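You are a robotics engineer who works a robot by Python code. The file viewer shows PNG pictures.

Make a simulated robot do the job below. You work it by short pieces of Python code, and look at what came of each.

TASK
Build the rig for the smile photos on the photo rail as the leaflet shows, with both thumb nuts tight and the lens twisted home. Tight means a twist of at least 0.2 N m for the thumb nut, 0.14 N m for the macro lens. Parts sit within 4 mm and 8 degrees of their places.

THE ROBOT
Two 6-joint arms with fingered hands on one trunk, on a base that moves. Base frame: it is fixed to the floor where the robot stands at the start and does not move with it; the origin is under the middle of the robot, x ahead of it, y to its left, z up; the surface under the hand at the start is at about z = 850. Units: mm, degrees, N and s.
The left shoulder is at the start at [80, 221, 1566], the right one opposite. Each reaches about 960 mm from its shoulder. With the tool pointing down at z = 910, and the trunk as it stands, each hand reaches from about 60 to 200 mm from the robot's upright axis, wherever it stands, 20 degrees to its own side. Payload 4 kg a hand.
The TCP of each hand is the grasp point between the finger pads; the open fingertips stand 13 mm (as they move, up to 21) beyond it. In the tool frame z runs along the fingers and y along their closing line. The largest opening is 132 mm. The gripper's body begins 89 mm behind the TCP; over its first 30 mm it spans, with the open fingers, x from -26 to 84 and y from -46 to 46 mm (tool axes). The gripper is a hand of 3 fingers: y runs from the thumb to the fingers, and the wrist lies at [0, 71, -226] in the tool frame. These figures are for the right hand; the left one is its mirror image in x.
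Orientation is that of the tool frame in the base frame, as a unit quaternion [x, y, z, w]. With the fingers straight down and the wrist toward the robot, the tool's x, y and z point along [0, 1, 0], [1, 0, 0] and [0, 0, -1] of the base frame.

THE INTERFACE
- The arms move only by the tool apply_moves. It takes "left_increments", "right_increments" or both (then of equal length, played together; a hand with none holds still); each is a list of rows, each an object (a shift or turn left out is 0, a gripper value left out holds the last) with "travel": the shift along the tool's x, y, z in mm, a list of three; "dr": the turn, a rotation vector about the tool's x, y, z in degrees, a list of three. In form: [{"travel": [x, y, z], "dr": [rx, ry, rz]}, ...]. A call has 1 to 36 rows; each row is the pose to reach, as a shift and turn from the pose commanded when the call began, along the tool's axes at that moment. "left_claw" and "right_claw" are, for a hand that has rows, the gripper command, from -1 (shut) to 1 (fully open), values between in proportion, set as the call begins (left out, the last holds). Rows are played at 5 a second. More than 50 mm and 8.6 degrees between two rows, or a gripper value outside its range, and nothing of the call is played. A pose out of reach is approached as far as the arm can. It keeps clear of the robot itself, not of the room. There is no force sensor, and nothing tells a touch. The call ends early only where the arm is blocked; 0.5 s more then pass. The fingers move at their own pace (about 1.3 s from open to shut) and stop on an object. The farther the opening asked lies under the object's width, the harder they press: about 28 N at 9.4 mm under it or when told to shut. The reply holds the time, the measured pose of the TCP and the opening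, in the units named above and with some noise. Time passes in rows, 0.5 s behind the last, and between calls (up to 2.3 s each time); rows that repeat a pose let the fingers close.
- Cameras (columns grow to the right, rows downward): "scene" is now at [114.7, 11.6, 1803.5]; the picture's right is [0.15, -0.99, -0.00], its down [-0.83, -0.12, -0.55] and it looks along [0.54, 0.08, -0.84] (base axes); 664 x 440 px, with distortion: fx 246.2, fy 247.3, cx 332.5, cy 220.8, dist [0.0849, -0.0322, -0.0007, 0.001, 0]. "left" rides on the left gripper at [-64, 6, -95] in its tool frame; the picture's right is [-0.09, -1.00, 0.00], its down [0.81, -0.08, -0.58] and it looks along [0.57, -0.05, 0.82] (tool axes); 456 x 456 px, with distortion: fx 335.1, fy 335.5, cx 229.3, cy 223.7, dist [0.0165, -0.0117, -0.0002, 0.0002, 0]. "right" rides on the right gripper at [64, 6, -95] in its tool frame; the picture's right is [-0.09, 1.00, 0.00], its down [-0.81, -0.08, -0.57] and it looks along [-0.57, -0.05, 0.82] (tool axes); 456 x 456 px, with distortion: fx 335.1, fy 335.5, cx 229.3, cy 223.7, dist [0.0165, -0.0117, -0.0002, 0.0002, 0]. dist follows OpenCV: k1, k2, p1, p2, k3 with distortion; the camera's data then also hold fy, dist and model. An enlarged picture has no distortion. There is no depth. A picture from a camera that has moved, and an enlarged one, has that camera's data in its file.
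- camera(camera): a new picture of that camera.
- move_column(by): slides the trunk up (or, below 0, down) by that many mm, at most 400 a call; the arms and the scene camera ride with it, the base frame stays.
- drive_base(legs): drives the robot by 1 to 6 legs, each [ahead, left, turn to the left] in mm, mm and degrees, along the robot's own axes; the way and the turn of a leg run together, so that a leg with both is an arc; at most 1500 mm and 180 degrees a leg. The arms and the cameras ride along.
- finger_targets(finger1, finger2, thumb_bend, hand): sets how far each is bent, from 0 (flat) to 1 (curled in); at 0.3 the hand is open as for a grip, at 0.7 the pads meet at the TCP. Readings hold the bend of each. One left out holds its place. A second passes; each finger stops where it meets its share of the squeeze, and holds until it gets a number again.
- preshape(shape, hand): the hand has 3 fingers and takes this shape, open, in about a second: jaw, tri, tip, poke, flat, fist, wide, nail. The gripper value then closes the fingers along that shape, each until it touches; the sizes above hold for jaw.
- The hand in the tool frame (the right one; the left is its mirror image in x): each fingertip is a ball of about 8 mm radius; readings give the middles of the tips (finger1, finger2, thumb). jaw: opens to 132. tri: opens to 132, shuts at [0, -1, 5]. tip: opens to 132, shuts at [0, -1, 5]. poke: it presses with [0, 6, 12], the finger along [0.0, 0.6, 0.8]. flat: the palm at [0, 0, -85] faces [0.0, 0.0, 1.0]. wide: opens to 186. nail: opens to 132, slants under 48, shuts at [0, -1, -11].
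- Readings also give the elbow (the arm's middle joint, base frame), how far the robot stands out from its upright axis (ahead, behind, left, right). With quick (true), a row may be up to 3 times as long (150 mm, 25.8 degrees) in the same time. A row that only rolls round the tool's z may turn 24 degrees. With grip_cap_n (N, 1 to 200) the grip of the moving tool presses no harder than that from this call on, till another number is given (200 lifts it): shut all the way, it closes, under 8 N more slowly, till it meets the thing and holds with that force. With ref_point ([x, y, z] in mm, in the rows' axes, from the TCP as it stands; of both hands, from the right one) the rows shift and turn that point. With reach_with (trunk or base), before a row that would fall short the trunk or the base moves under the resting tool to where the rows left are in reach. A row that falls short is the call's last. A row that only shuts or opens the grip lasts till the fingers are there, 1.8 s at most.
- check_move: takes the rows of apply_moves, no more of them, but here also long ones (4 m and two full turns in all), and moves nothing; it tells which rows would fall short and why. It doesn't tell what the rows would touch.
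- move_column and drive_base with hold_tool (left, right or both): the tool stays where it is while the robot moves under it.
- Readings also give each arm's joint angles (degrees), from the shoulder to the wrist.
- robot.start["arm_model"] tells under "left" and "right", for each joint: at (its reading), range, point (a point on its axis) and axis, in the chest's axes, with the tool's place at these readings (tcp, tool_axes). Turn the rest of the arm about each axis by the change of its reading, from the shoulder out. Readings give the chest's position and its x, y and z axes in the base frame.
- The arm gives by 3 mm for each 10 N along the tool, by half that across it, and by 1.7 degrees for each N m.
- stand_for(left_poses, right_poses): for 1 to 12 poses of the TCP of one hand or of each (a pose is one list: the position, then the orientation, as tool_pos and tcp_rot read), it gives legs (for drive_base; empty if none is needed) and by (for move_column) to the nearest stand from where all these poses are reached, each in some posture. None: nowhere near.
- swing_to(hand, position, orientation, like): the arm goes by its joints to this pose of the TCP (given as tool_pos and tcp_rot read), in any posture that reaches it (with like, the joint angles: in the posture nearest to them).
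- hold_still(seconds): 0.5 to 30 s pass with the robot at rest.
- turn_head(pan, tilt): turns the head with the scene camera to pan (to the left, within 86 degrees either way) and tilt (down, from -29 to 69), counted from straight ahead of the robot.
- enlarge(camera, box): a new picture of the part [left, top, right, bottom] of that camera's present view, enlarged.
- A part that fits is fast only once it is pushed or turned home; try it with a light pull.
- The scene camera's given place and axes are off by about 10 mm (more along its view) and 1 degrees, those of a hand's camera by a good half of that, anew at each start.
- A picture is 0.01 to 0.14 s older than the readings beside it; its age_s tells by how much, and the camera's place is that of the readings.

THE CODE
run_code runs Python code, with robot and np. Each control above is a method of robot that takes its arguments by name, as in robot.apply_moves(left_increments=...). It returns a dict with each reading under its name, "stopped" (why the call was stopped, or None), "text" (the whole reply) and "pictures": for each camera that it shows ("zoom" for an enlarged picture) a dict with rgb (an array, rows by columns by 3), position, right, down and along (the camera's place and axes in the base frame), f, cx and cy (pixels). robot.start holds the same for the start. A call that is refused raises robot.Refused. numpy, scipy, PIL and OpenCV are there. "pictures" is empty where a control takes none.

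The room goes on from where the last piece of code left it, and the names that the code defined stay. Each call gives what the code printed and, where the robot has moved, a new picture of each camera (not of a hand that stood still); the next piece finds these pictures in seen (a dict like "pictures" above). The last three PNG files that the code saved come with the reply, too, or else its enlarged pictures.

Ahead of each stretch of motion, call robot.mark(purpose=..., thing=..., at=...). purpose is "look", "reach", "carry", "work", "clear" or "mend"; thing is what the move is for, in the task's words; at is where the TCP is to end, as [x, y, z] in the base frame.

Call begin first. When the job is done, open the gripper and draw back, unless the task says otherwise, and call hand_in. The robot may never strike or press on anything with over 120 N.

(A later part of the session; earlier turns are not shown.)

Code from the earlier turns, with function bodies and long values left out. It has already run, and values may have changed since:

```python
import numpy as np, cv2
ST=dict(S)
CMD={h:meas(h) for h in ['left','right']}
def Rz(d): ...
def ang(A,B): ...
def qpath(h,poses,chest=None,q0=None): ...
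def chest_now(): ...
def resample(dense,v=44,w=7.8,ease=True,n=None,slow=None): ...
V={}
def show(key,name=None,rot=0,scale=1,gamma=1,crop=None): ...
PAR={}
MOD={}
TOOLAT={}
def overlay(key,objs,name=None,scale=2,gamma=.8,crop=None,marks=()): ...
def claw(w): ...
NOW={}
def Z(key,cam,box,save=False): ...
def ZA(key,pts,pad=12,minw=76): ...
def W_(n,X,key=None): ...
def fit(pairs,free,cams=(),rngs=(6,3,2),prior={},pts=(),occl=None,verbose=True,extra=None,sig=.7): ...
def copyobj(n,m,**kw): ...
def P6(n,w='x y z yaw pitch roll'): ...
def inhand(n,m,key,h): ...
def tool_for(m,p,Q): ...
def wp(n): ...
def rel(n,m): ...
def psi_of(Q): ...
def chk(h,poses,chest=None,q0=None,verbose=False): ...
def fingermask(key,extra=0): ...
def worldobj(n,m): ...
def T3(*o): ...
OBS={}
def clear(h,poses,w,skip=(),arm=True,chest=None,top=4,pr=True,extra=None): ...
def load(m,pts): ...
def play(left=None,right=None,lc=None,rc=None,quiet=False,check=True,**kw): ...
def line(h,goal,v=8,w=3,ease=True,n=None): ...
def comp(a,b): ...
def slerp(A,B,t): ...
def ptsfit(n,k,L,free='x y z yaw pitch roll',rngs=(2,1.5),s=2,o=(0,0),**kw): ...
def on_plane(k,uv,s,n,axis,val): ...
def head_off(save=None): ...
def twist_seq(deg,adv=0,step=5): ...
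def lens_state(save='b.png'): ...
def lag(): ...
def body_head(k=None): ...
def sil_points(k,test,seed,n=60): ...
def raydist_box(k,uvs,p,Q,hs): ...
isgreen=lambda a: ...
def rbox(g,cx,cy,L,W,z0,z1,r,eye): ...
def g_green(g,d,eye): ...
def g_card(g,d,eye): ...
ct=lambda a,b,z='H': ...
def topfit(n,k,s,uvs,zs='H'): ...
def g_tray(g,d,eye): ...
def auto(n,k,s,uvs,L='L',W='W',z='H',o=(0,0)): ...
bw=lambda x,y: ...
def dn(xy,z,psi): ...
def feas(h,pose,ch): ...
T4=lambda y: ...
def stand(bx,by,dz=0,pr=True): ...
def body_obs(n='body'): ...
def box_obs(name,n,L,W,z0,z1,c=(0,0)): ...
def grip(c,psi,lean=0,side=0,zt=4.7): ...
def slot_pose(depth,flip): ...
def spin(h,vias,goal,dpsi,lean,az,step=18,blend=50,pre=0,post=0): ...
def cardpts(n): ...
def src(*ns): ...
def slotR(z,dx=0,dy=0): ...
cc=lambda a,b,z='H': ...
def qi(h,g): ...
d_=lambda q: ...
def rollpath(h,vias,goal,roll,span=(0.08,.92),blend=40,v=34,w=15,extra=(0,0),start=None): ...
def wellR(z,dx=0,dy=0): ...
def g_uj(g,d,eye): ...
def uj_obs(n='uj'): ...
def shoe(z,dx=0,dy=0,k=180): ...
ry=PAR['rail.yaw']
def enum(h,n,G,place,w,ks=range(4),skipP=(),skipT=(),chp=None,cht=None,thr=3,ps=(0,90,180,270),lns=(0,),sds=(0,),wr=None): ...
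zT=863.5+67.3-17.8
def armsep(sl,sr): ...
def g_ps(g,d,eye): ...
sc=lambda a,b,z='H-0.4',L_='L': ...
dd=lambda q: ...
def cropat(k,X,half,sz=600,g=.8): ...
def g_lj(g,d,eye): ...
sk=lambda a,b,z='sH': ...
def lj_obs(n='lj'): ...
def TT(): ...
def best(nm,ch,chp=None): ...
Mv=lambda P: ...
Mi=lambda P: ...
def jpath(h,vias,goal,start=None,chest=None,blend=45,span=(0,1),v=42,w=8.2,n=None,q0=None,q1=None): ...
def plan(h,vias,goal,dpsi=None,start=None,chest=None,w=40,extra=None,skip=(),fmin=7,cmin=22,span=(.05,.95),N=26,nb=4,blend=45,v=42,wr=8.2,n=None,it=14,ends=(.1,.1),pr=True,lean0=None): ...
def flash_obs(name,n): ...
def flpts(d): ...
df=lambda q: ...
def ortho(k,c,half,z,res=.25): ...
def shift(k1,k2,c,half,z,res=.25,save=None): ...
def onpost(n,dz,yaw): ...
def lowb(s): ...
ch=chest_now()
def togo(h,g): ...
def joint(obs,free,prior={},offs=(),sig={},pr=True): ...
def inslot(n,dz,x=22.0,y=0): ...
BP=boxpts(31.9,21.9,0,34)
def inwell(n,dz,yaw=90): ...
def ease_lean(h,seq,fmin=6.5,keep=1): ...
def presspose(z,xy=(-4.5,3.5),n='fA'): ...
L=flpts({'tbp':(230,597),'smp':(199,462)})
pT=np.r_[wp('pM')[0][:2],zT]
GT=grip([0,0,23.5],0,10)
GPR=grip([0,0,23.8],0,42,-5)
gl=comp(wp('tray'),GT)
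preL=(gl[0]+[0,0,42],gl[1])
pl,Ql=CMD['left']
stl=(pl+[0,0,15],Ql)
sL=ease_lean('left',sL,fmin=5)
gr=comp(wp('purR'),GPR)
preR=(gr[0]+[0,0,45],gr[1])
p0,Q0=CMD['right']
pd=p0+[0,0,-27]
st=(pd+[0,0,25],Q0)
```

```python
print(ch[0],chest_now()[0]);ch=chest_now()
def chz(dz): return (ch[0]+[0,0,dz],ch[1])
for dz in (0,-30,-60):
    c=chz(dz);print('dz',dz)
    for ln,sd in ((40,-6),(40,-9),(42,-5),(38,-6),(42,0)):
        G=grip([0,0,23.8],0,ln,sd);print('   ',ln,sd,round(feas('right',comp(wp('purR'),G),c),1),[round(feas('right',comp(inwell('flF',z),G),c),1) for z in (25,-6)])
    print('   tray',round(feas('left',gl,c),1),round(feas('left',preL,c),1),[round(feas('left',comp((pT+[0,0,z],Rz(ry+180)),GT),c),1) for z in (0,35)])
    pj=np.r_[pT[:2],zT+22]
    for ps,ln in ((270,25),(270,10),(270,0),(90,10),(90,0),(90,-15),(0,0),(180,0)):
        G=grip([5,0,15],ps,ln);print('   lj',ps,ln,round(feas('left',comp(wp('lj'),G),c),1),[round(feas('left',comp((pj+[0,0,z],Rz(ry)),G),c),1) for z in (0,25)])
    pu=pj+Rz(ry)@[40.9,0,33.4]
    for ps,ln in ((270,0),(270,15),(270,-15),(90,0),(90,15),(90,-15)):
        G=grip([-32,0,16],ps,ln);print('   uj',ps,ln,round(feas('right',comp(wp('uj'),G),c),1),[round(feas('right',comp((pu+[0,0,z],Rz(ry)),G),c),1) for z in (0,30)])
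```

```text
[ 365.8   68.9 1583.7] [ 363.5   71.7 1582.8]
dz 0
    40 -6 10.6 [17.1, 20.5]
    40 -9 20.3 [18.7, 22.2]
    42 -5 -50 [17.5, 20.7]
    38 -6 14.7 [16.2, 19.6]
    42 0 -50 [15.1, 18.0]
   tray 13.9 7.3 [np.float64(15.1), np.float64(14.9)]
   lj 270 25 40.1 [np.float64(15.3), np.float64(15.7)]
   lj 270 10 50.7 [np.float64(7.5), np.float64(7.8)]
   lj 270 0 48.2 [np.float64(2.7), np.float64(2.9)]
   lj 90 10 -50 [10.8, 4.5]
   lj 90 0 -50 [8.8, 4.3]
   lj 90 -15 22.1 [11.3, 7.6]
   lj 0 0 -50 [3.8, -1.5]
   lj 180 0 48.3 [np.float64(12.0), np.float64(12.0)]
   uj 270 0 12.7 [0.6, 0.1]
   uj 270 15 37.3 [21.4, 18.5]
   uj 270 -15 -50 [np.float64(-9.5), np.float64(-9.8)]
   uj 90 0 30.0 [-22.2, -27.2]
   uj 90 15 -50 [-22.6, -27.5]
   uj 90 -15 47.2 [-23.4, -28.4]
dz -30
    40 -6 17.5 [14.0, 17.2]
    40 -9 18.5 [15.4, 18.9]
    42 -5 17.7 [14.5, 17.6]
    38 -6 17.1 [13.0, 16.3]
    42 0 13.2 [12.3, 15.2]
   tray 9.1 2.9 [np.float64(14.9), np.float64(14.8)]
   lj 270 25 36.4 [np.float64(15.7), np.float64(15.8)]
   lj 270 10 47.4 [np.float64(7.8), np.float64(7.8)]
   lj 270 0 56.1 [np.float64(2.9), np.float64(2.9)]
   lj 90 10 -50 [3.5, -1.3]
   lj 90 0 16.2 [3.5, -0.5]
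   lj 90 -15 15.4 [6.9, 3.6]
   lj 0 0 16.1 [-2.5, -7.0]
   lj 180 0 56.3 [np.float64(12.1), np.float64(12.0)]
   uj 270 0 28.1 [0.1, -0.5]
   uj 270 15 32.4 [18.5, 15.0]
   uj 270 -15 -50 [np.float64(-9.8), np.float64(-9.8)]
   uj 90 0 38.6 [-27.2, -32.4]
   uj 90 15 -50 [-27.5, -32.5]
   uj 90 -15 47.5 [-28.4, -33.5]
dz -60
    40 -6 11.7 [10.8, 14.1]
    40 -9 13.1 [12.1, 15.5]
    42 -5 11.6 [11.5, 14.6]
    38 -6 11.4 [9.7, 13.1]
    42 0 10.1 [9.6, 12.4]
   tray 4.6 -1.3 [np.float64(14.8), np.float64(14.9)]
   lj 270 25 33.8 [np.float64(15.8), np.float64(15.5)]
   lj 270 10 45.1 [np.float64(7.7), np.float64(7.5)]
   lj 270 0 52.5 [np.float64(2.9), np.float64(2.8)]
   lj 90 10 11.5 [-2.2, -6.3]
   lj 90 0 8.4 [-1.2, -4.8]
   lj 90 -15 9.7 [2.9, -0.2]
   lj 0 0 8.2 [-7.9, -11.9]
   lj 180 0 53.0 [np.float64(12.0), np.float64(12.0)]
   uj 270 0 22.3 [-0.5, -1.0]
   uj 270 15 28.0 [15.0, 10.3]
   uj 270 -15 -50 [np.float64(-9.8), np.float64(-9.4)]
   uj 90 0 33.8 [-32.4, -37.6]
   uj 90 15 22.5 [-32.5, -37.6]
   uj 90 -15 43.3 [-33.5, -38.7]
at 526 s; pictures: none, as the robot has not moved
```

```python
GPR=grip([0,0,22.3],0,40,-8)
gr=comp(wp('purR'),GPR);preR=(gr[0]+[0,0,45],gr[1]);print(qi('right',gr))
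sR=plan('right',[st[0]+[20,-45,22],preR[0]+[-10,20,50]],preR,start=st,w=22,it=18)
mid=lambda t:slerp(Ql,preL[1],t)
stl=(pl+[0,-2,15],Ql)
sL=plan('left',[stl[0]+[15,0,40],np.array([680,300,1085.]),preL[0]+[-10,-40,50]],preL,start=stl,w=76,fmin=7,ends=(.05,.1),it=18,span=(0,.8),N=36)
sL=ease_lean('left',sL,fmin=5);sL=resample([stl]+sL,42,8.2);okL=chk('left',sL);cL=clear('left',sL,76)
print([round(ang(a[1],b[1]),1) for a,b in zip([stl]+sL,sL)])
```

```text
([10.0, 29.0, 0.0, 28.0, 39.0, -89.0, -14.0], np.float64(16.5))
right rows 17 min margin 12 at 13 max step 11 elbow 295 minJ4 50 end q [ 10.4  20.9   0.   50.4  39.3 -99.5  -5.1]
clear right [('purR', (20.2, 'f0', 15)), ('cardF', (22.1, 't0', 0)), ('flashF', (36.4, 't0', 3))]
left rows 17 min margin 3 at 14 max step 9 elbow 200 minJ4 75 end q [  42.8    8.2    0.    75.3  -33.9 -107.7  -41.6]
clear left [('orgW', (21.6, 'f0', 4)), ('body', (26.7, 'cam0', 8)), ('tray', (30.3, 'f0', 15))]
[0.  0.  0.  0.  0.  0.  0.  0.  0.  0.  0.  0.  0.8 1.7 2.5 0.3 0. ]
left rows 17 min margin 5 at 15 max step 9 elbow 200 minJ4 75 end q [  42.8    8.2    0.    75.3  -33.9 -107.7  -41.6]
clear left [('orgW', (21.6, 'f0', 5)), ('body', (26.5, 'cam0', 9)), ('tray', (30.3, 'f0', 16)), ('gW', (31.3, 'f1', 5))]
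[np.float64(2.5), np.float64(7.8), np.float64(7.8), np.float64(7.8), np.float64(7.8), np.float64(7.8), np.float64(7.6), np.float64(7.0), np.float64(6.4), np.float64(5.9), np.float64(5.4), np.float64(4.7), np.float64(3.0), np.float64(4.3), np.float64(7.1), np.float64(5.0), np.float64(0.3)]
at 526 s; pictures: none, as the robot has not moved
```

```python
robot.mark(purpose='carry',thing='white card',at=[float(v) for v in pd])
play(right=line('right',(pd,Q0),v=9),left=line('left',stl,n=5))
Z('l74z','left',[100,80,340,320]);overlay('l74z',['bN','fA','cN'],'a.png',gamma=.6)
worldobj('wH','whA');Z('r74z','right',[90,30,350,290]);overlay('r74z',['whA','fB'],'c.png',gamma=.6)
print(rel('whA','fB'))
```

```text
left pos [ 576.7   96.7 1038.9] err [-0.8 -0.9 -1.2] rot err [-0.02, -0.12, 0.16] w 4.6 t 527.7
right pos [ 817.5   32.6 1011.3] err [-1.5  1.3  0.4] rot err [-0.17, -0.15, -0.02] w 0.6 t 527.7
(array([22.5, -1.1, 30.9]), array([179.9,   0. ,   0.3]))
at 528 s; pictures: scene, right, left, a.png, c.png
```

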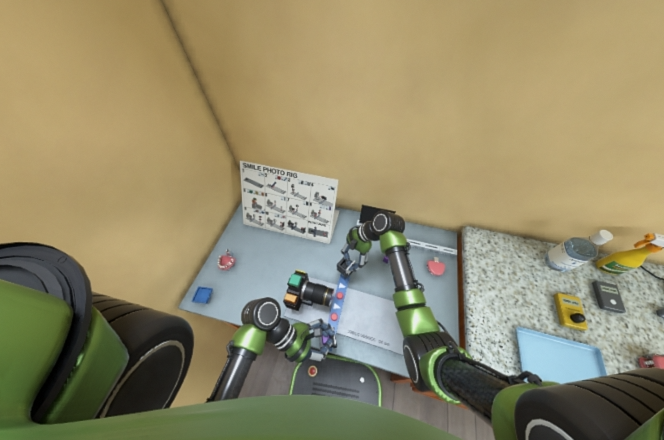

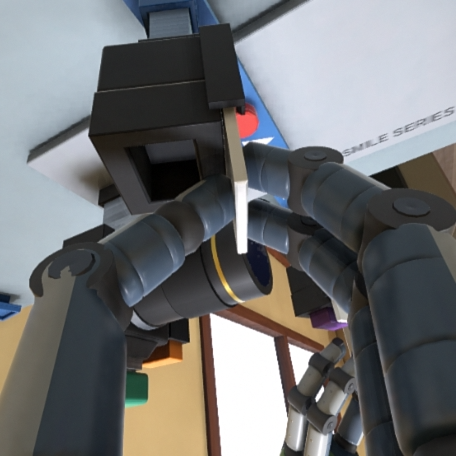

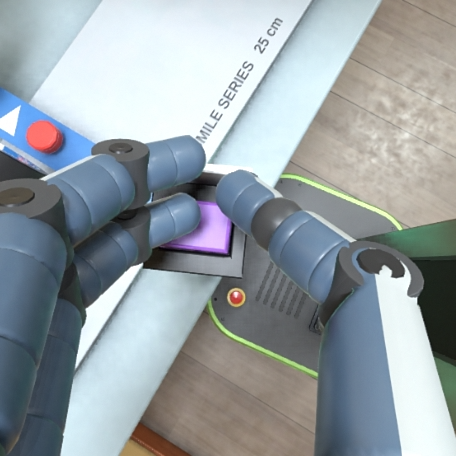

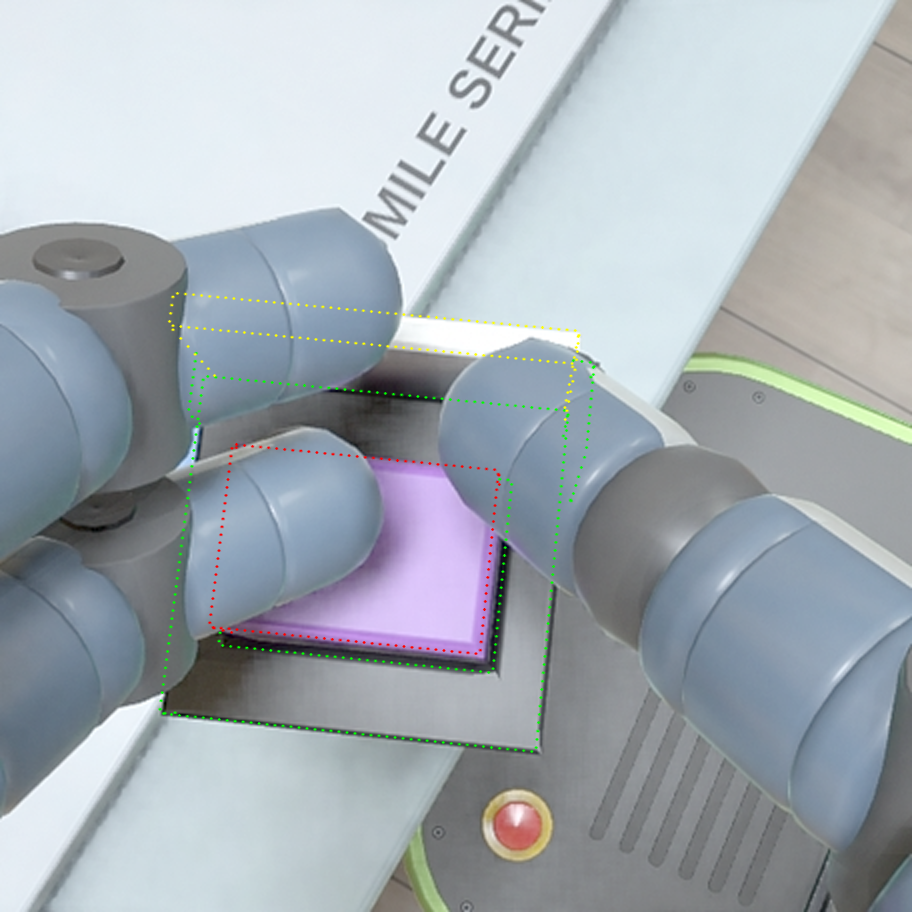

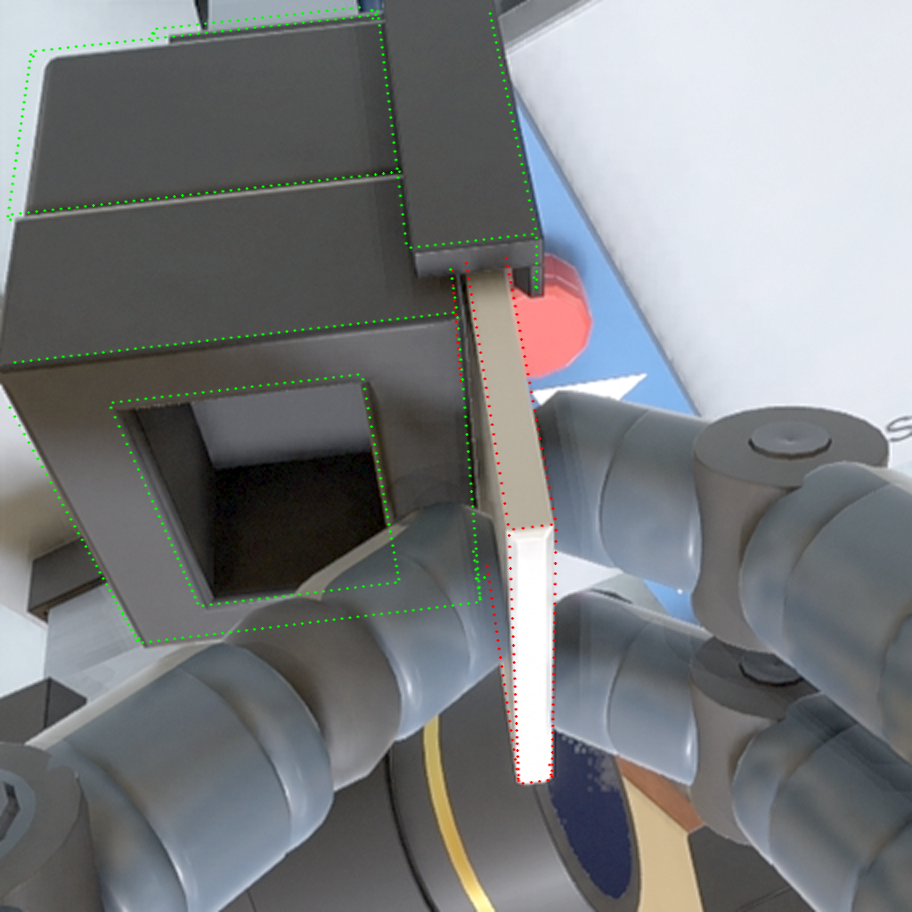

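```python
robot.mark(purpose='reach',thing='purple battery and tray',at=[float(v) for v in preR[0]])
SR=[(pd,Q0),(pd+[0,0,1],Q0),(pd+[0,0,10],Q0),st]+sR
play(left=sL,right=SR,lc=claw(76),rc=claw(22))
V['l75']=robot.camera(camera='left')['pictures']['left'];TOOLAT['l75']=dict(NOW)
ZA('l75t',np.array([W_('tray',[a,b,c]) for a in(-29,29) for b in (-29,29) for c in (0,29)]));overlay('l75t',['tray'],'a.png')
ZA('r75p',np.array([W_('purR',[a,b,c]) for a in(-17,17) for b in (-12,12) for c in (0,34)]));overlay('r75p',['purR'],'b.png')
copyobj('cN','cF',parent='flF')
ZA('s75',np.array([W_('flF',[a,b,c]) for a in(-25,30) for b in (-30,30) for c in (0,100)]),pad=3,minw=40)
overlay('s75',['cF','flF'],'c.png',scale=1.5)
```

```text
left pos [717.8 597.2 919.7] err [-3.1  0.8 -0.7] rot err [0.12, -0.26, 0.09] w 75.8 t 532.3
right pos [ 919.3 -127.1  921.7] err [-2.5  1.5  0.4] rot err [-0.22, -0.06, 0.05] w 21.5 t 532.3
at 532 s; pictures: scene, right, left, a.png, b.png, c.png
```

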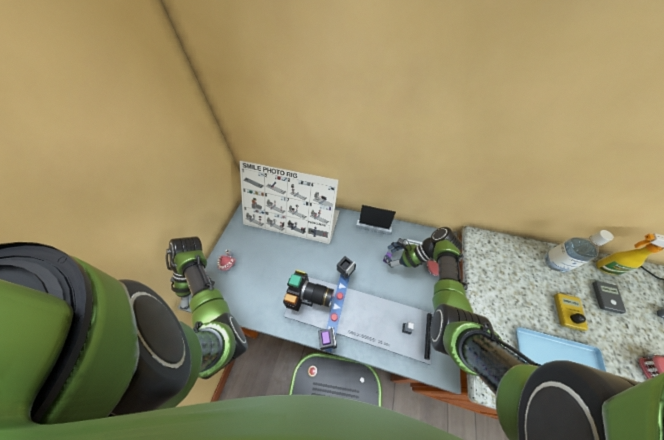

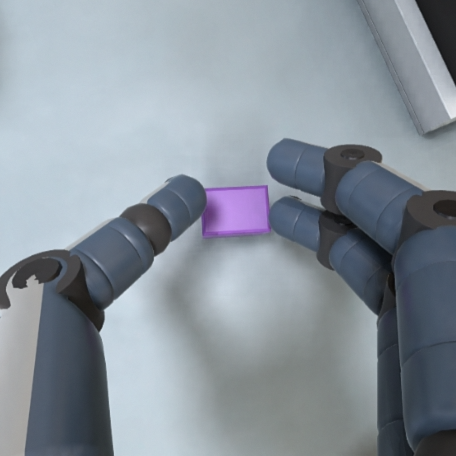

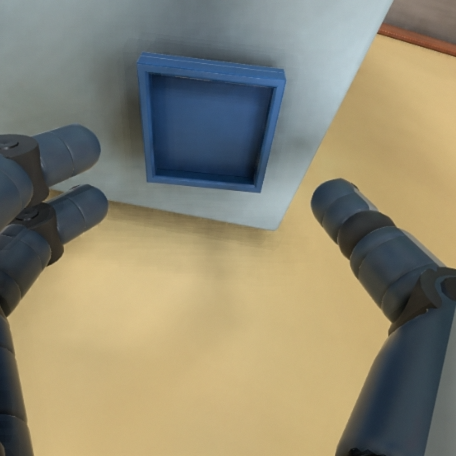

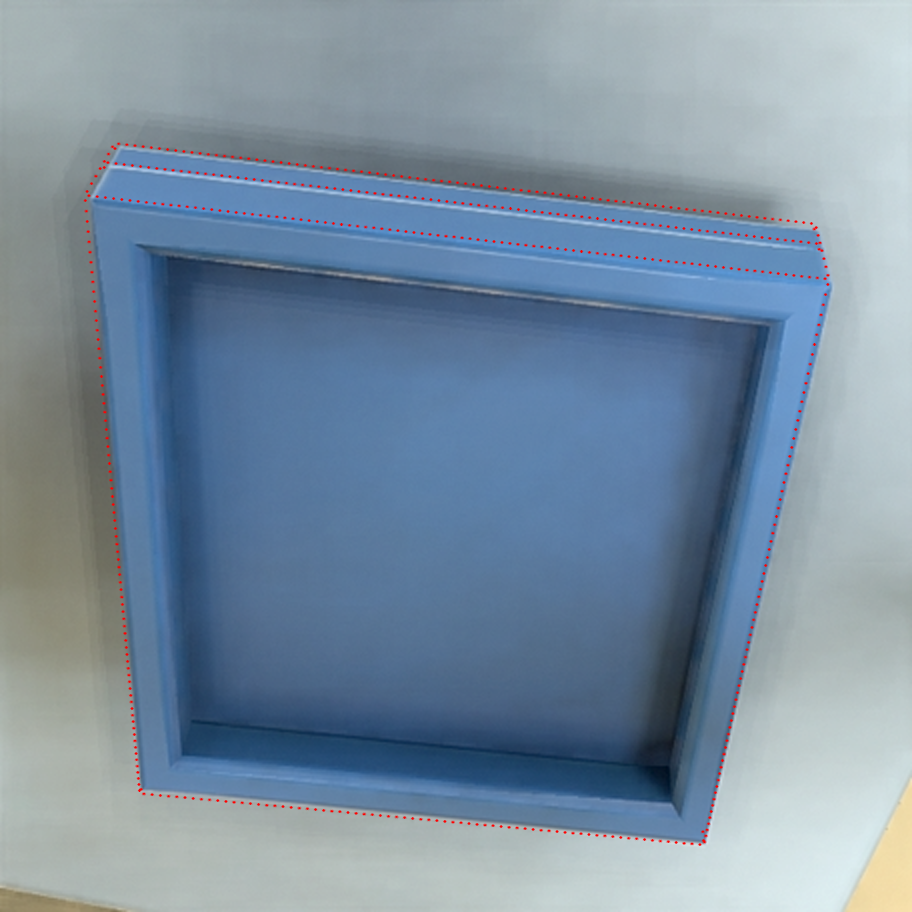

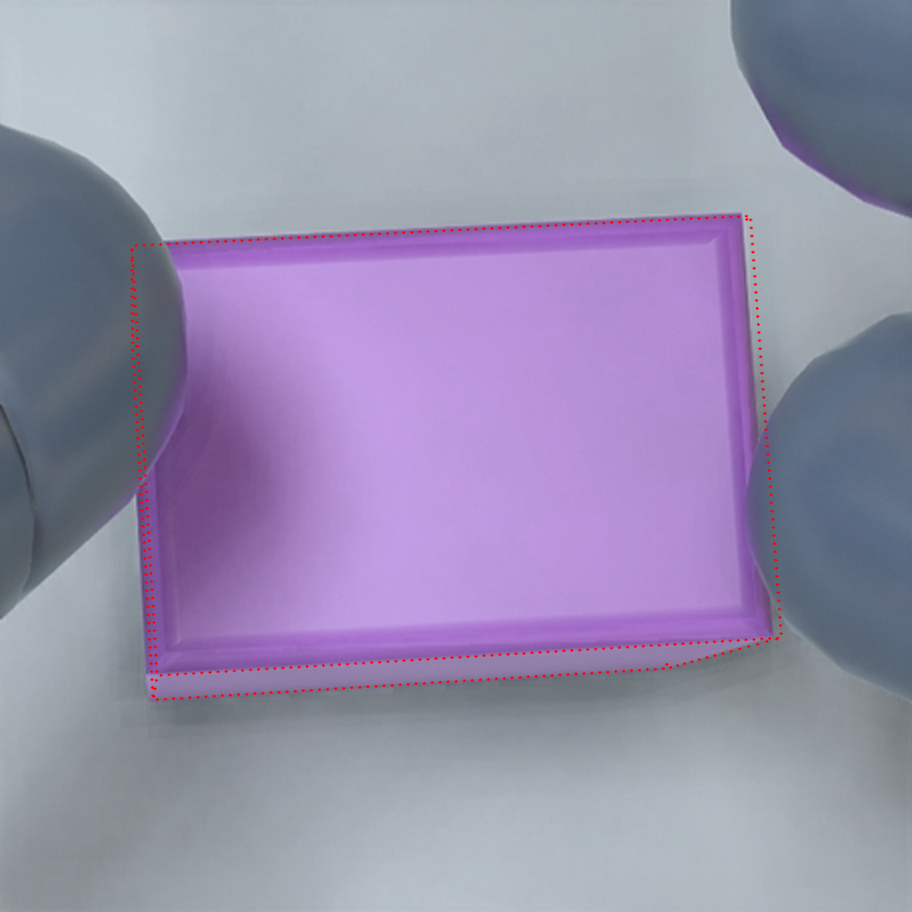

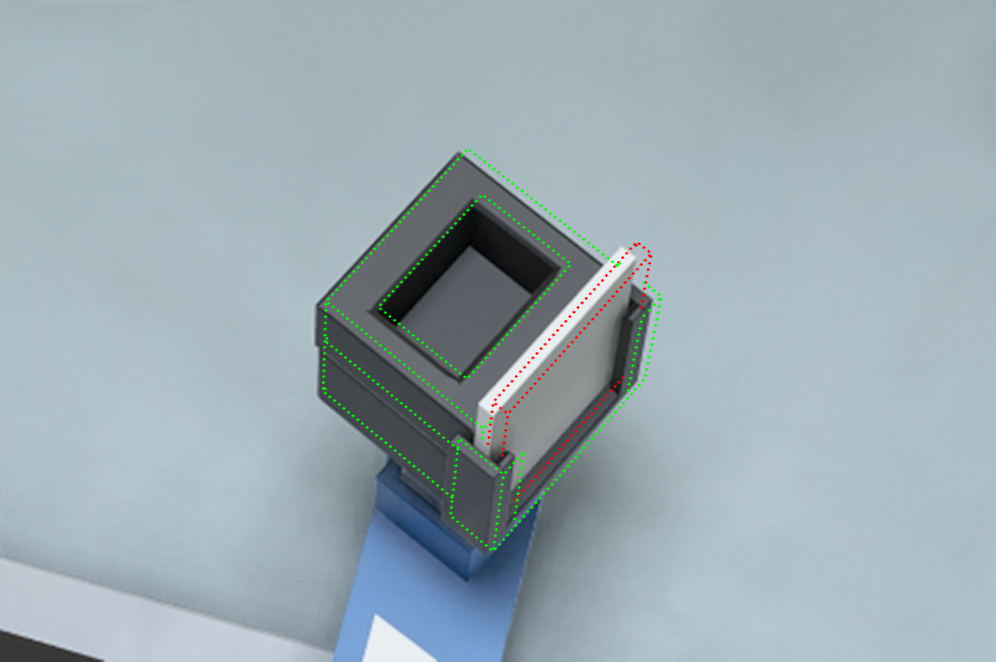

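```python
fingermask('r75p');fit([('purR','r75p')],P6('purR','x y yaw'),rngs=(6,3,2))
L=auto('tray','l75t',2,[(90,198),(831,285),(706,844),(140,789)])+auto('tray','l75t',2,[(119,145),(817,228)],z='z0')
ptsfit('tray','l75t',L,'x y z yaw',rngs=None,prior={'tray.z':1.})
gl=togo('left',comp(wp('tray'),GT));gr=togo('right',comp(wp('purR'),GPR));print(qi('right',gr),qi('left',gl))
robot.mark(purpose='reach',thing='purple battery and tray',at=[float(v) for v in gr[0]])
sR=line('right',gr,v=9)
play(left=line('left',gl,n=len(sR)),right=sR,rc=claw(46),lc=claw(70))
Z('r76z','right',[140,110,340,310]);copyobj('purR','pA');fit([('pA','r76z')],P6('pA','x y z yaw'),rngs=(18,8,3,2),prior={'pA.z':1.5});overlay('r76z',['pA'],'b.png')
p,Q=wp('pA');tp,T=NOW['right'];print('tcp in battery',Q.T@(tp-p),GPR[0],[Q.T@(tp+T@np.array(f)-p) for f in ST['right_fingertips']])
Z('l76z','left',[85,70,335,320]);overlay('l76z',['tray'],'a.png')
```

```text
purR.x=923.36(0.02)  purR.y=-125.94(0.01)  purR.yaw=-30.70(0.06)
purR/r75p n160 m0.36
tray.x=720.77(0.11)  tray.y=597.62(0.18)  tray.z=849.83(0.37)  tray.yaw=-3.59(0.16)

([11.0, 30.0, 0.0, 26.0, 39.0, -88.0, -15.0], np.float64(13.6)) ([42.0, 11.0, 0.0, 65.0, -33.0, -101.0, -37.0], 13.8)
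left pos [721.6 595.3 879.1] err [-2.3 -0.7  0.4] rot err [0.15, -0.29, 0.13] w 69.6 t 534.2
right pos [ 923.6 -128.3  876.9] err [-0.3  1.5  1. ] rot err [-0.39, -0.1, -0.02] w 45.3 t 534.2
pA.x=924.06(0.03)  pA.y=-125.16(0.03)  pA.z=851.55(0.11)  pA.yaw=-30.60(0.12)
pA/r76z n99 m0.21
tcp in battery [ 1.2 -3.  25.4] [-0.5 -3.  25.9] [array([31.6,  9.2, 33.6]), array([33.2, -8.8, 18.3]), array([-29.7,  -0.1,  18.1])]
at 534 s; pictures: scene, right, left, b.png, a.png
```

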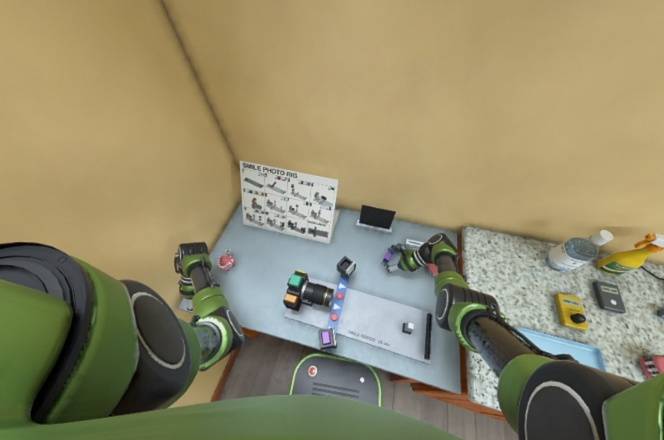

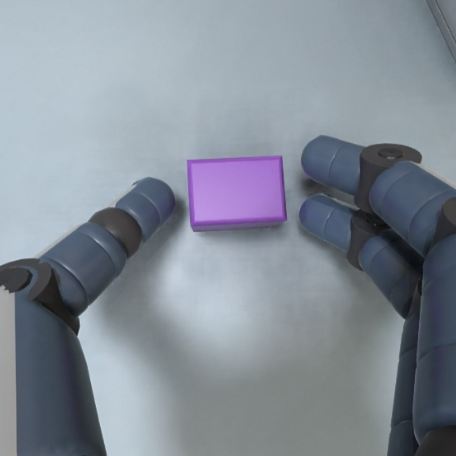

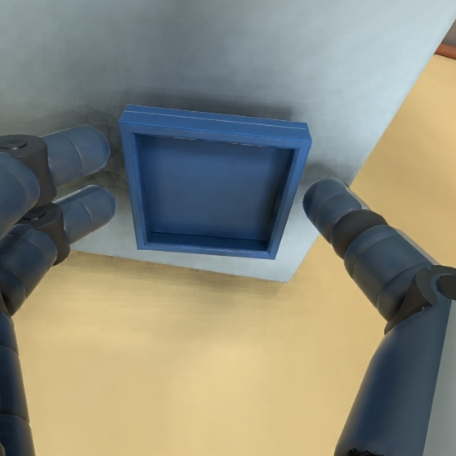

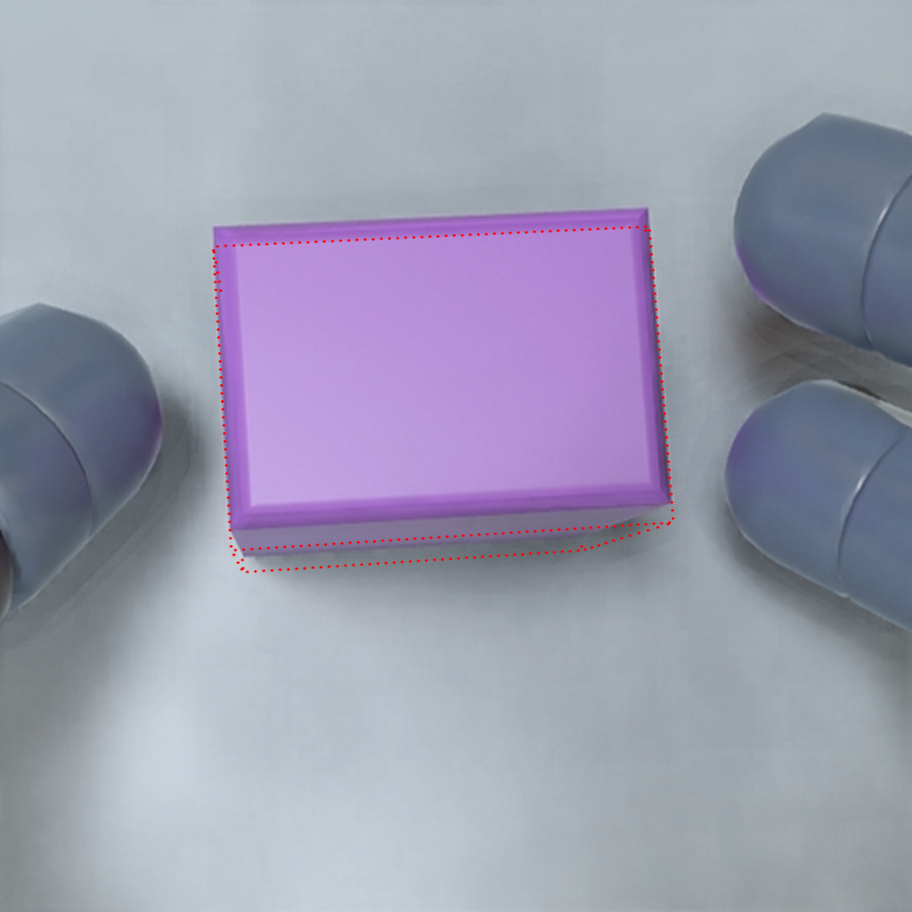

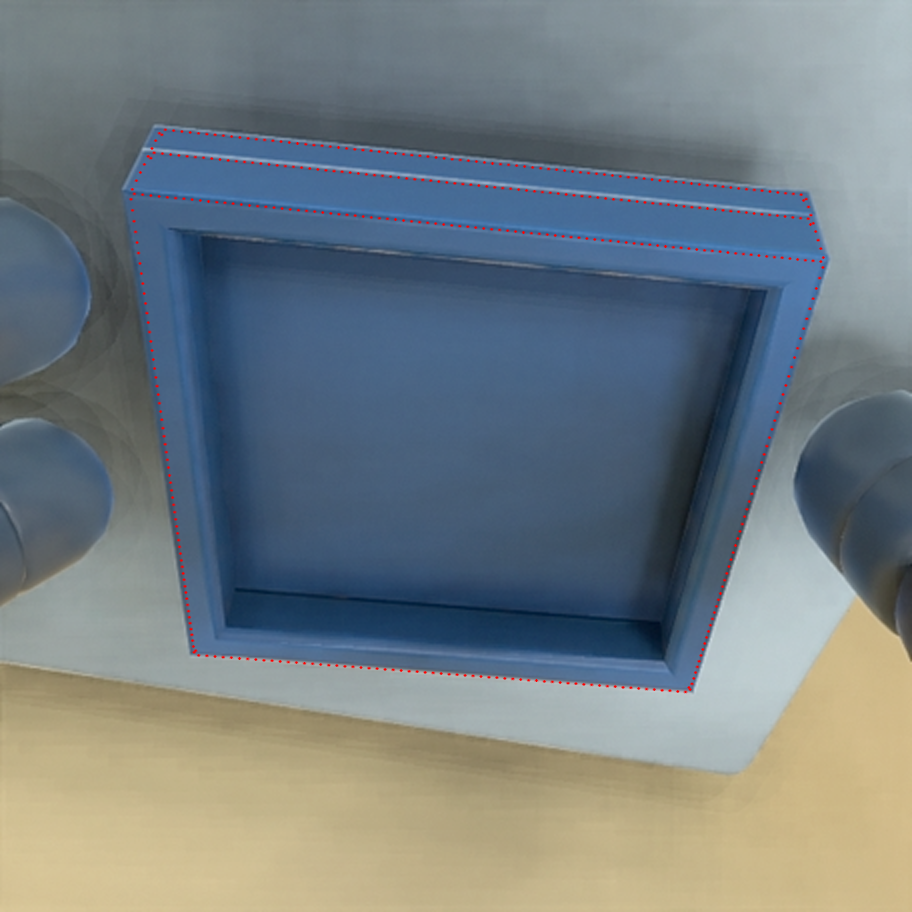

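```python
Lp=auto('pA','r76z',2,[(213,226),(649,207),(673,503),(231,529)])+auto('pA','r76z',2,[(242,555)],z=0)
ptsfit('pA','r76z',Lp,'x y z yaw',prior={'pA.z':1.},rngs=(2,1.5))
p,Q=wp('pA');tp,T=NOW['right'];print('tcp in battery',Q.T@(tp-p),GPR[0],[Q.T@(tp+T@np.array(f)-p) for f in ST['right_fingertips']])
copyobj('tray','tA')
L=auto('tA','l76z',2,[(122,190),(829,257),(694,692),(192,656)])+auto('tA','l76z',2,[(154,125),(807,192)],z='z0')
ptsfit('tA','l76z',L,'x y z yaw',rngs=None,prior={'tA.z':1.5})
p,Q=wp('tA');tp,T=NOW['left'];print('tcp in tray',Q.T@(tp-p),GT[0],[Q.T@(tp+T@np.array(f)-p) for f in ST['left_fingertips']])
```

```text
pA.x=924.78(0.02)  pA.y=-123.96(0.02)  pA.z=851.57(0.09)  pA.yaw=-30.63(0.07)
pA/r76z n139 m0.24
tcp in battery [ 1.2 -4.4 25.4] [-0.5 -3.  25.9] [array([31.6,  7.8, 33.5]), array([ 33.2, -10.1,  18.3]), array([-29.7,  -1.6,  18.1])]
tA.x=720.76(0.12)  tA.y=596.68(0.21)  tA.z=850.89(0.31)  tA.yaw=-3.34(0.19)

tcp in tray [ 0.9 -1.3 28.2] [ 0.  -0.8 28.1] [array([ 43.9, -13.3,  20.9]), array([43.8, 11.8, 24.9]), array([-43. ,  -0.3,  24.3])]
at 534 s; pictures: none, as the robot has not moved
```

```python
gr=(CMD['right'][0]+wp('pA')[1]@[-1.7,1.3,-1.],CMD['right'][1]);gl=(CMD['left'][0]+wp('tA')[1]@[-.5,.7,.3],CMD['left'][1]);print(qi('right',gr))
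play(left=[gl]*4,right=[gr]*4,lc=claw(42),rc=claw(18))
print(ST['left_fingertips'],ST['right_fingertips'])
Z('r77z','right',[140,110,340,310]);overlay('r77z',['pA'],'b.png')
Z('l77z','left',[85,70,335,320]);overlay('l77z',['tA'],'a.png')
```

```text
([10.0, 30.0, 0.0, 26.0, 39.0, -88.0, -15.0], np.float64(13.8))
left pos [721.5 595.8 879.1] err [-1.9 -0.9  0.1] rot err [0.15, -0.29, 0.14] w 51.6 t 536.2
right pos [ 920.4 -127.7  875.2] err [-2.6  0.1  0.3] rot err [-0.45, -0.08, 0.02] w 30.0 t 536.2
[[-11.8, 34.1, 4.5], [11.8, 33.8, 4.3], [-0.4, -32.7, 2.5]] [[13.0, 22.9, 4.6], [-11.9, 22.4, 5.1], [0.3, -20.6, 3.0]]
at 536 s; pictures: scene, right, left, b.png, a.png
```

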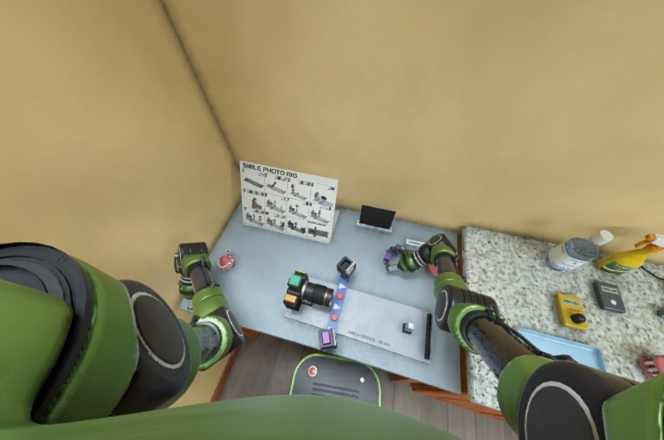

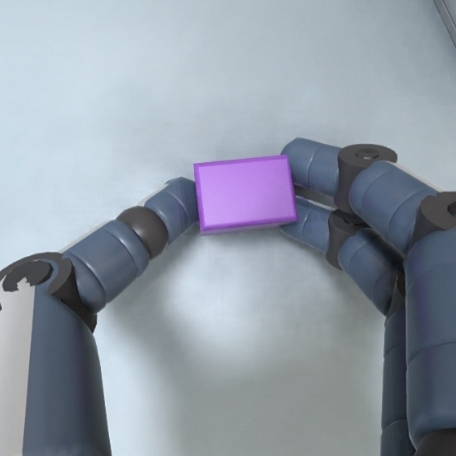

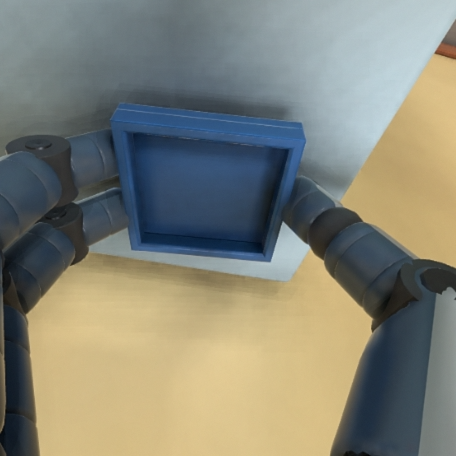

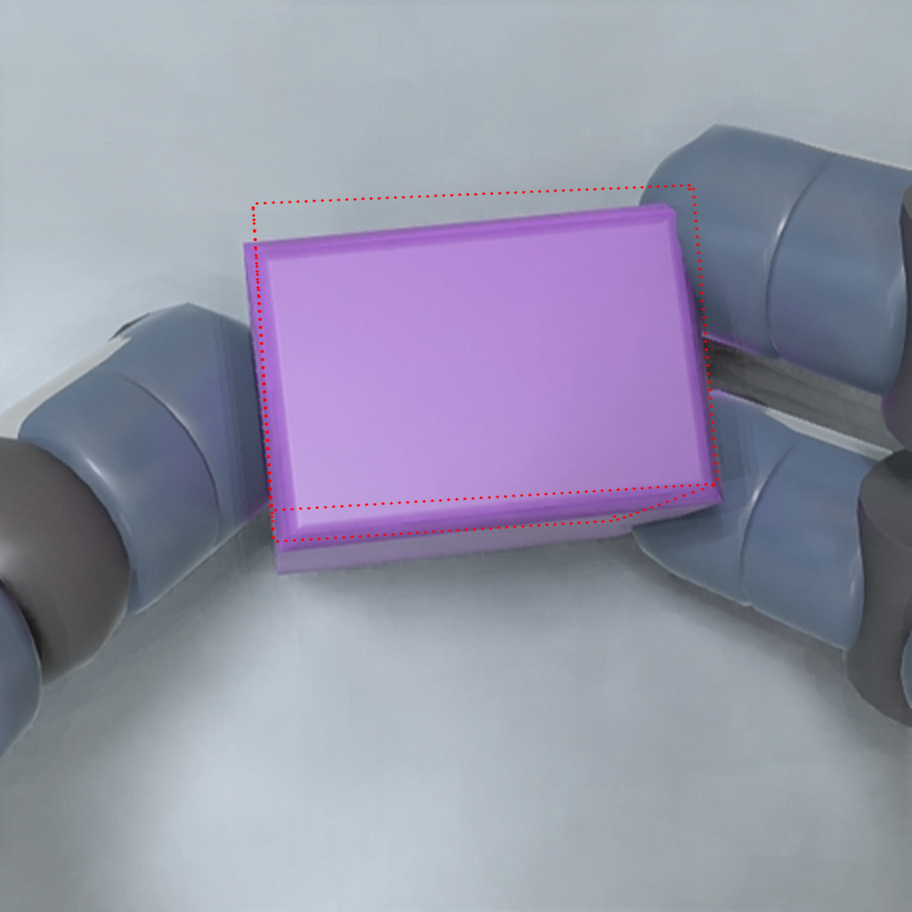

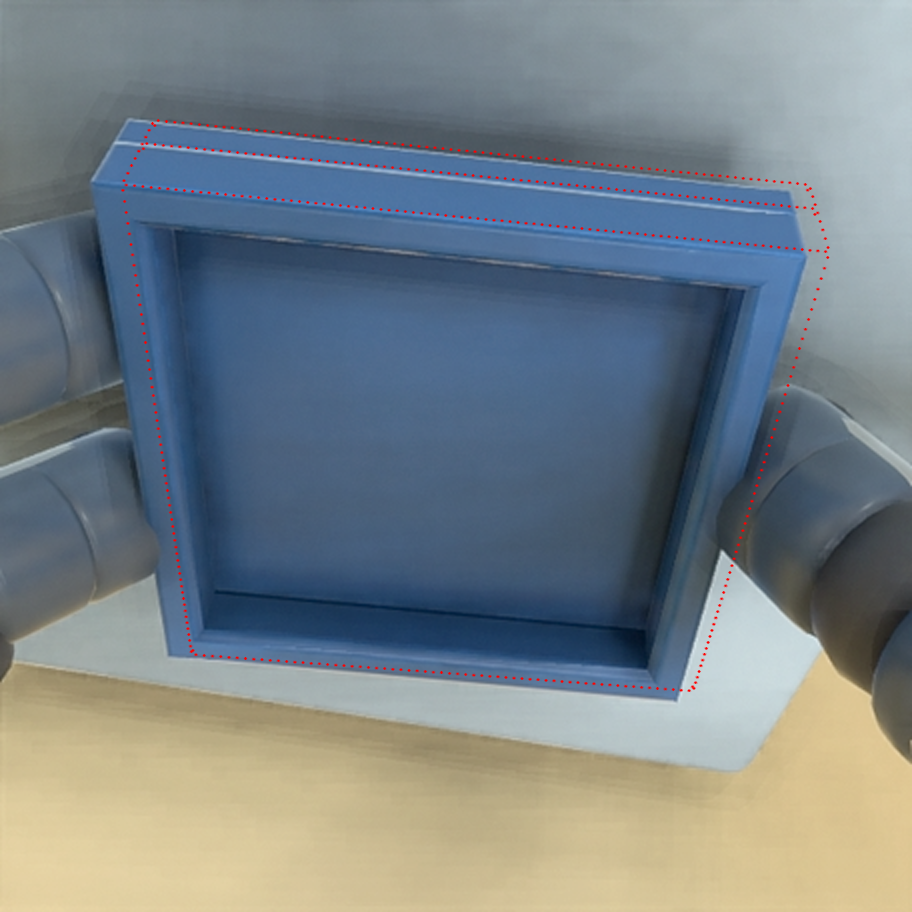

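```python
Lp=auto('pA','r77z',2,[(244,242),(723,501),(277,552)])+auto('pA','r77z',2,[(277,574)],z=0)
fingermask('r77z');ptsfit('pA','r77z',Lp,prior={'pA.z':1.,'pA.pitch':1.5,'pA.roll':1.5},rngs=(2,1.5))
inhand('pA','pH','r77z','right');p,Q=wp('pH');tp,T=NOW['right'];print([Q.T@(tp+T@np.array(f)-p) for f in ST['right_fingertips']])
OBS.pop('purR',None)
gF=tool_for('pH',*inwell('flF',12));print(qi('right',gF))
p0,Q0=CMD['right'];st=(p0+[0,0,14],Q0)
sR=plan('right',[st[0]+[-5,15,110],gF[0]+[22,-18,30]],gF,start=st,w=30,extra=load('pH',BP),it=18,fmin=9)
c=clear('right',sR,30,extra=load('pH',BP))
print(np.array([p for p,Q in sR]).round())
```

```text
pA.x=923.34(0.06)  pA.y=-125.72(0.04)  pA.z=852.39(0.11)  pA.yaw=-27.78(0.09)  pA.pitch=-0.11(0.12)  pA.roll=-0.03(0.08)
pA/r77z n100 m0.10
[array([21. ,  8.7, 30.8]), array([ 21.9, -10.2,  14.5]), array([-21.6,   0. ,  17.9])]
([-15.0, -4.0, 0.0, 101.0, 48.0, -92.0, 38.0], 22.8)
right rows 9 min margin 9 at 3 max step 13 elbow 251 minJ4 47 end q [-15.2  -4.8   0.  101.3  47.9 -92.2  37.8]
clear right [('cardF', (6.7, 'f0', 7)), ('flashF', (11.9, 'load', 7)), ('flashFh', (19.1, 'load', 7))]
clear right [('cardF', (6.7, 'f0', 8)), ('flashF', (11.9, 'load', 8)), ('flashFh', (19.1, 'load', 8)), ('table', (34.5, 'load', 0))]
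[[ 922. -125.  908.]
 [ 913. -101.  936.]
 [ 906.  -79.  967.]
 [ 894.  -52.  992.]
 [ 884.  -24. 1017.]
 [ 875.    4. 1041.]
 [ 855.   34. 1052.]
 [ 835.   46. 1036.]
 [ 828.   52. 1026.]]
at 536 s; pictures: none, as the robot has not moved
```

```python
for yw in (90,270):
    for dz in (12,0,-5):
        gg=tool_for('pH',*inwell('flF',dz,yw));print(yw,dz,qi('right',gg),round(psi_of(gg[1])));clear('right',[gg],26)
    clear('right',[gg],44)
```

```text
90 12 ([-15.0, -4.0, 0.0, 101.0, 48.0, -92.0, 38.0], 22.8) -41
clear right [('cardF', (6.5, 'f0', 0)), ('flashF', (18.1, 'f0', 0)), ('flashFh', (25.0, 'f0', 0)), ('bodylens', (60.3, 't1', 0))]
90 0 ([-15.0, -4.0, 0.0, 99.0, 48.0, -91.0, 36.0], np.float64(23.7)) -41
clear right [('cardF', (-1.2, 'f1', 0)), ('flashF', (6.1, 'f0', 0)), ('flashFh', (13.4, 'f0', 0)), ('bodylens', (51.6, 't1', 0))]
90 -5 ([-15.0, -4.0, 0.0, 98.0, 48.0, -90.0, 36.0], np.float64(23.7)) -41
clear right [('cardF', (-2.7, 'f1', 0)), ('flashF', (1.1, 'f0', 0)), ('flashFh', (8.8, 'f0', 0)), ('bodylens', (48.2, 't1', 0))]
clear right [('flashF', (3.6, 't0', 0)), ('cardF', (3.7, 'f1', 0)), ('flashFh', (9.9, 'f0', 0)), ('bodylens', (44.0, 't1', 0))]
270 12 ([-41.0, 37.0, 0.0, 42.0, -42.0, -103.0, -121.0], 12.5) 139
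clear right [('cardF', (15.6, 't0', 0)), ('flashF', (18.1, 'f0', 0)), ('flashFh', (29.7, 't0', 0)), ('postF', (71.2, 'f0', 0))]
270 0 ([-41.0, 39.0, 0.0, 37.0, -41.0, -100.0, -119.0], 14.8) 139
clear right [('flashF', (6.1, 'f0', 0)), ('cardF', (10.2, 'f0', 0)), ('flashFh', (19.4, 't0', 0)), ('postF', (59.3, 'f0', 0))]
270 -5 ([-41.0, 39.0, 0.0, 35.0, -41.0, -99.0, -118.0], 15.9) 139
clear right [('flashF', (1.1, 'f0', 0)), ('cardF', (7.7, 'f0', 0)), ('flashFh', (15.6, 't0', 0)), ('postF', (54.4, 'f0', 0))]
clear right [('flashF', (3.6, 't0', 0)), ('cardF', (9.2, 'f0', 0)), ('flashFh', (14.7, 't0', 0)), ('postF', (57.6, 'f0', 0))]
at 536 s; pictures: none, as the robot has not moved
```

```python
gF=tool_for('pH',*inwell('flF',12,270))
sR=plan('right',[st[0]+[-10,15,130],gF[0]+[12,-10,50]],gF,start=st,dpsi=170,w=30,extra=load('pH',BP),it=22,fmin=8,wr=12,span=(.03,.85),cmin=20)
c=clear('right',sR,30,extra=load('pH',BP))
print(np.array([np.r_[p,psi_of(Q),np.degrees(np.arccos(-Q[2,2]))] for p,Q in sR]).round())
print(np.array(qpath('right',sR)).round())
```

```text
right rows 18 min margin 8 at 8 max step 9 elbow 312 minJ4 42 end q [ -40.9   36.7    0.    43.   -41.9 -103.  -121.4]
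clear right [('flashF', (11.9, 'load', 16)), ('cardF', (11.9, 'load', 16)), ('flashFh', (19.1, 'load', 16))]
clear right [('flashF', (11.9, 'load', 17)), ('cardF', (11.9, 'load', 17)), ('flashFh', (19.1, 'load', 17)), ('table', (29.8, 'load', 0))]
[[ 922. -126.  904.  -28.   40.]
 [ 921. -119.  914.  -18.   37.]
 [ 921. -111.  920.   -6.   35.]
 [ 922. -104.  926.    5.   32.]
 [ 924.  -99.  932.   17.   30.]
 [ 925.  -93.  941.   28.   28.]
 [ 925.  -85.  951.   40.   25.]
 [ 923.  -74.  961.   51.   23.]
 [ 919.  -59.  969.   62.   21.]
 [ 914.  -43.  977.   73.   20.]
 [ 907.  -28.  988.   84.   21.]
 [ 899.  -13. 1001.   94.   23.]
 [ 889.    1. 1015.  105.   26.]
 [ 879.   14. 1028.  115.   30.]
 [ 869.   27. 1040.  125.   35.]
 [ 851.   45. 1048.  133.   38.]
 [ 837.   52. 1039.  139.   40.]
 [ 834.   55. 1026.  139.   40.]]
[[  10.   22.    0.   46.   37.  -97.   -8.]
 [   7.   24.    0.   48.   30. -101.  -12.]
 [   4.   26.    0.   45.   23. -103.  -19.]
 [   2.   29.    0.   44.   17. -104.  -26.]
 [  -1.   31.    0.   43.   10. -105.  -33.]
 [  -3.   32.    0.   42.    3. -106.  -41.]
 [  -6.   33.    0.   43.   -4. -107.  -48.]
 [  -9.   34.    0.   44.  -10. -107.  -55.]
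 [ -13.   35.    0.   44.  -15. -107.  -63.]
 [ -17.   36.    0.   43.  -21. -107.  -70.]
 [ -20.   37.    0.   43.  -26. -107.  -78.]
 [ -24.   38.    0.   42.  -30. -107.  -86.]
 [ -27.   38.    0.   43.  -34. -107.  -95.]
 [ -31.   39.    0.   43.  -37. -107. -104.]
 [ -34.   39.    0.   44.  -39. -106. -113.]
 [ -38.   37.    0.   46.  -41. -106. -120.]
 [ -40.   36.    0.   47.  -43. -105. -124.]
 [ -41.   37.    0.   43.  -42. -103. -121.]]
at 536 s; pictures: none, as the robot has not moved
```

```python
robot.mark(purpose='carry',thing='purple battery',at=[float(v) for v in gF[0]])
play(right=[(p0+[0,0,5],Q0),st]+sR+[sR[-1]],quick=True)
worldobj('pH','pA');copyobj('flF','fB');MOD['cF']['parent']='fB'
Z('r78z','right',[120,80,360,320]);overlay('r78z',['pA','fB','cF'],'a.png',gamma=.6);show('r78z','c.png',scale=2,gamma=.6)
```

```text
right pos [ 831.    56.  1026.5] err [-3.   1.1  0.3] rot err [-0.36, -0.09, -0.06] w 29.5 t 541.3
at 541 s; pictures: scene, right, a.png, c.png
```

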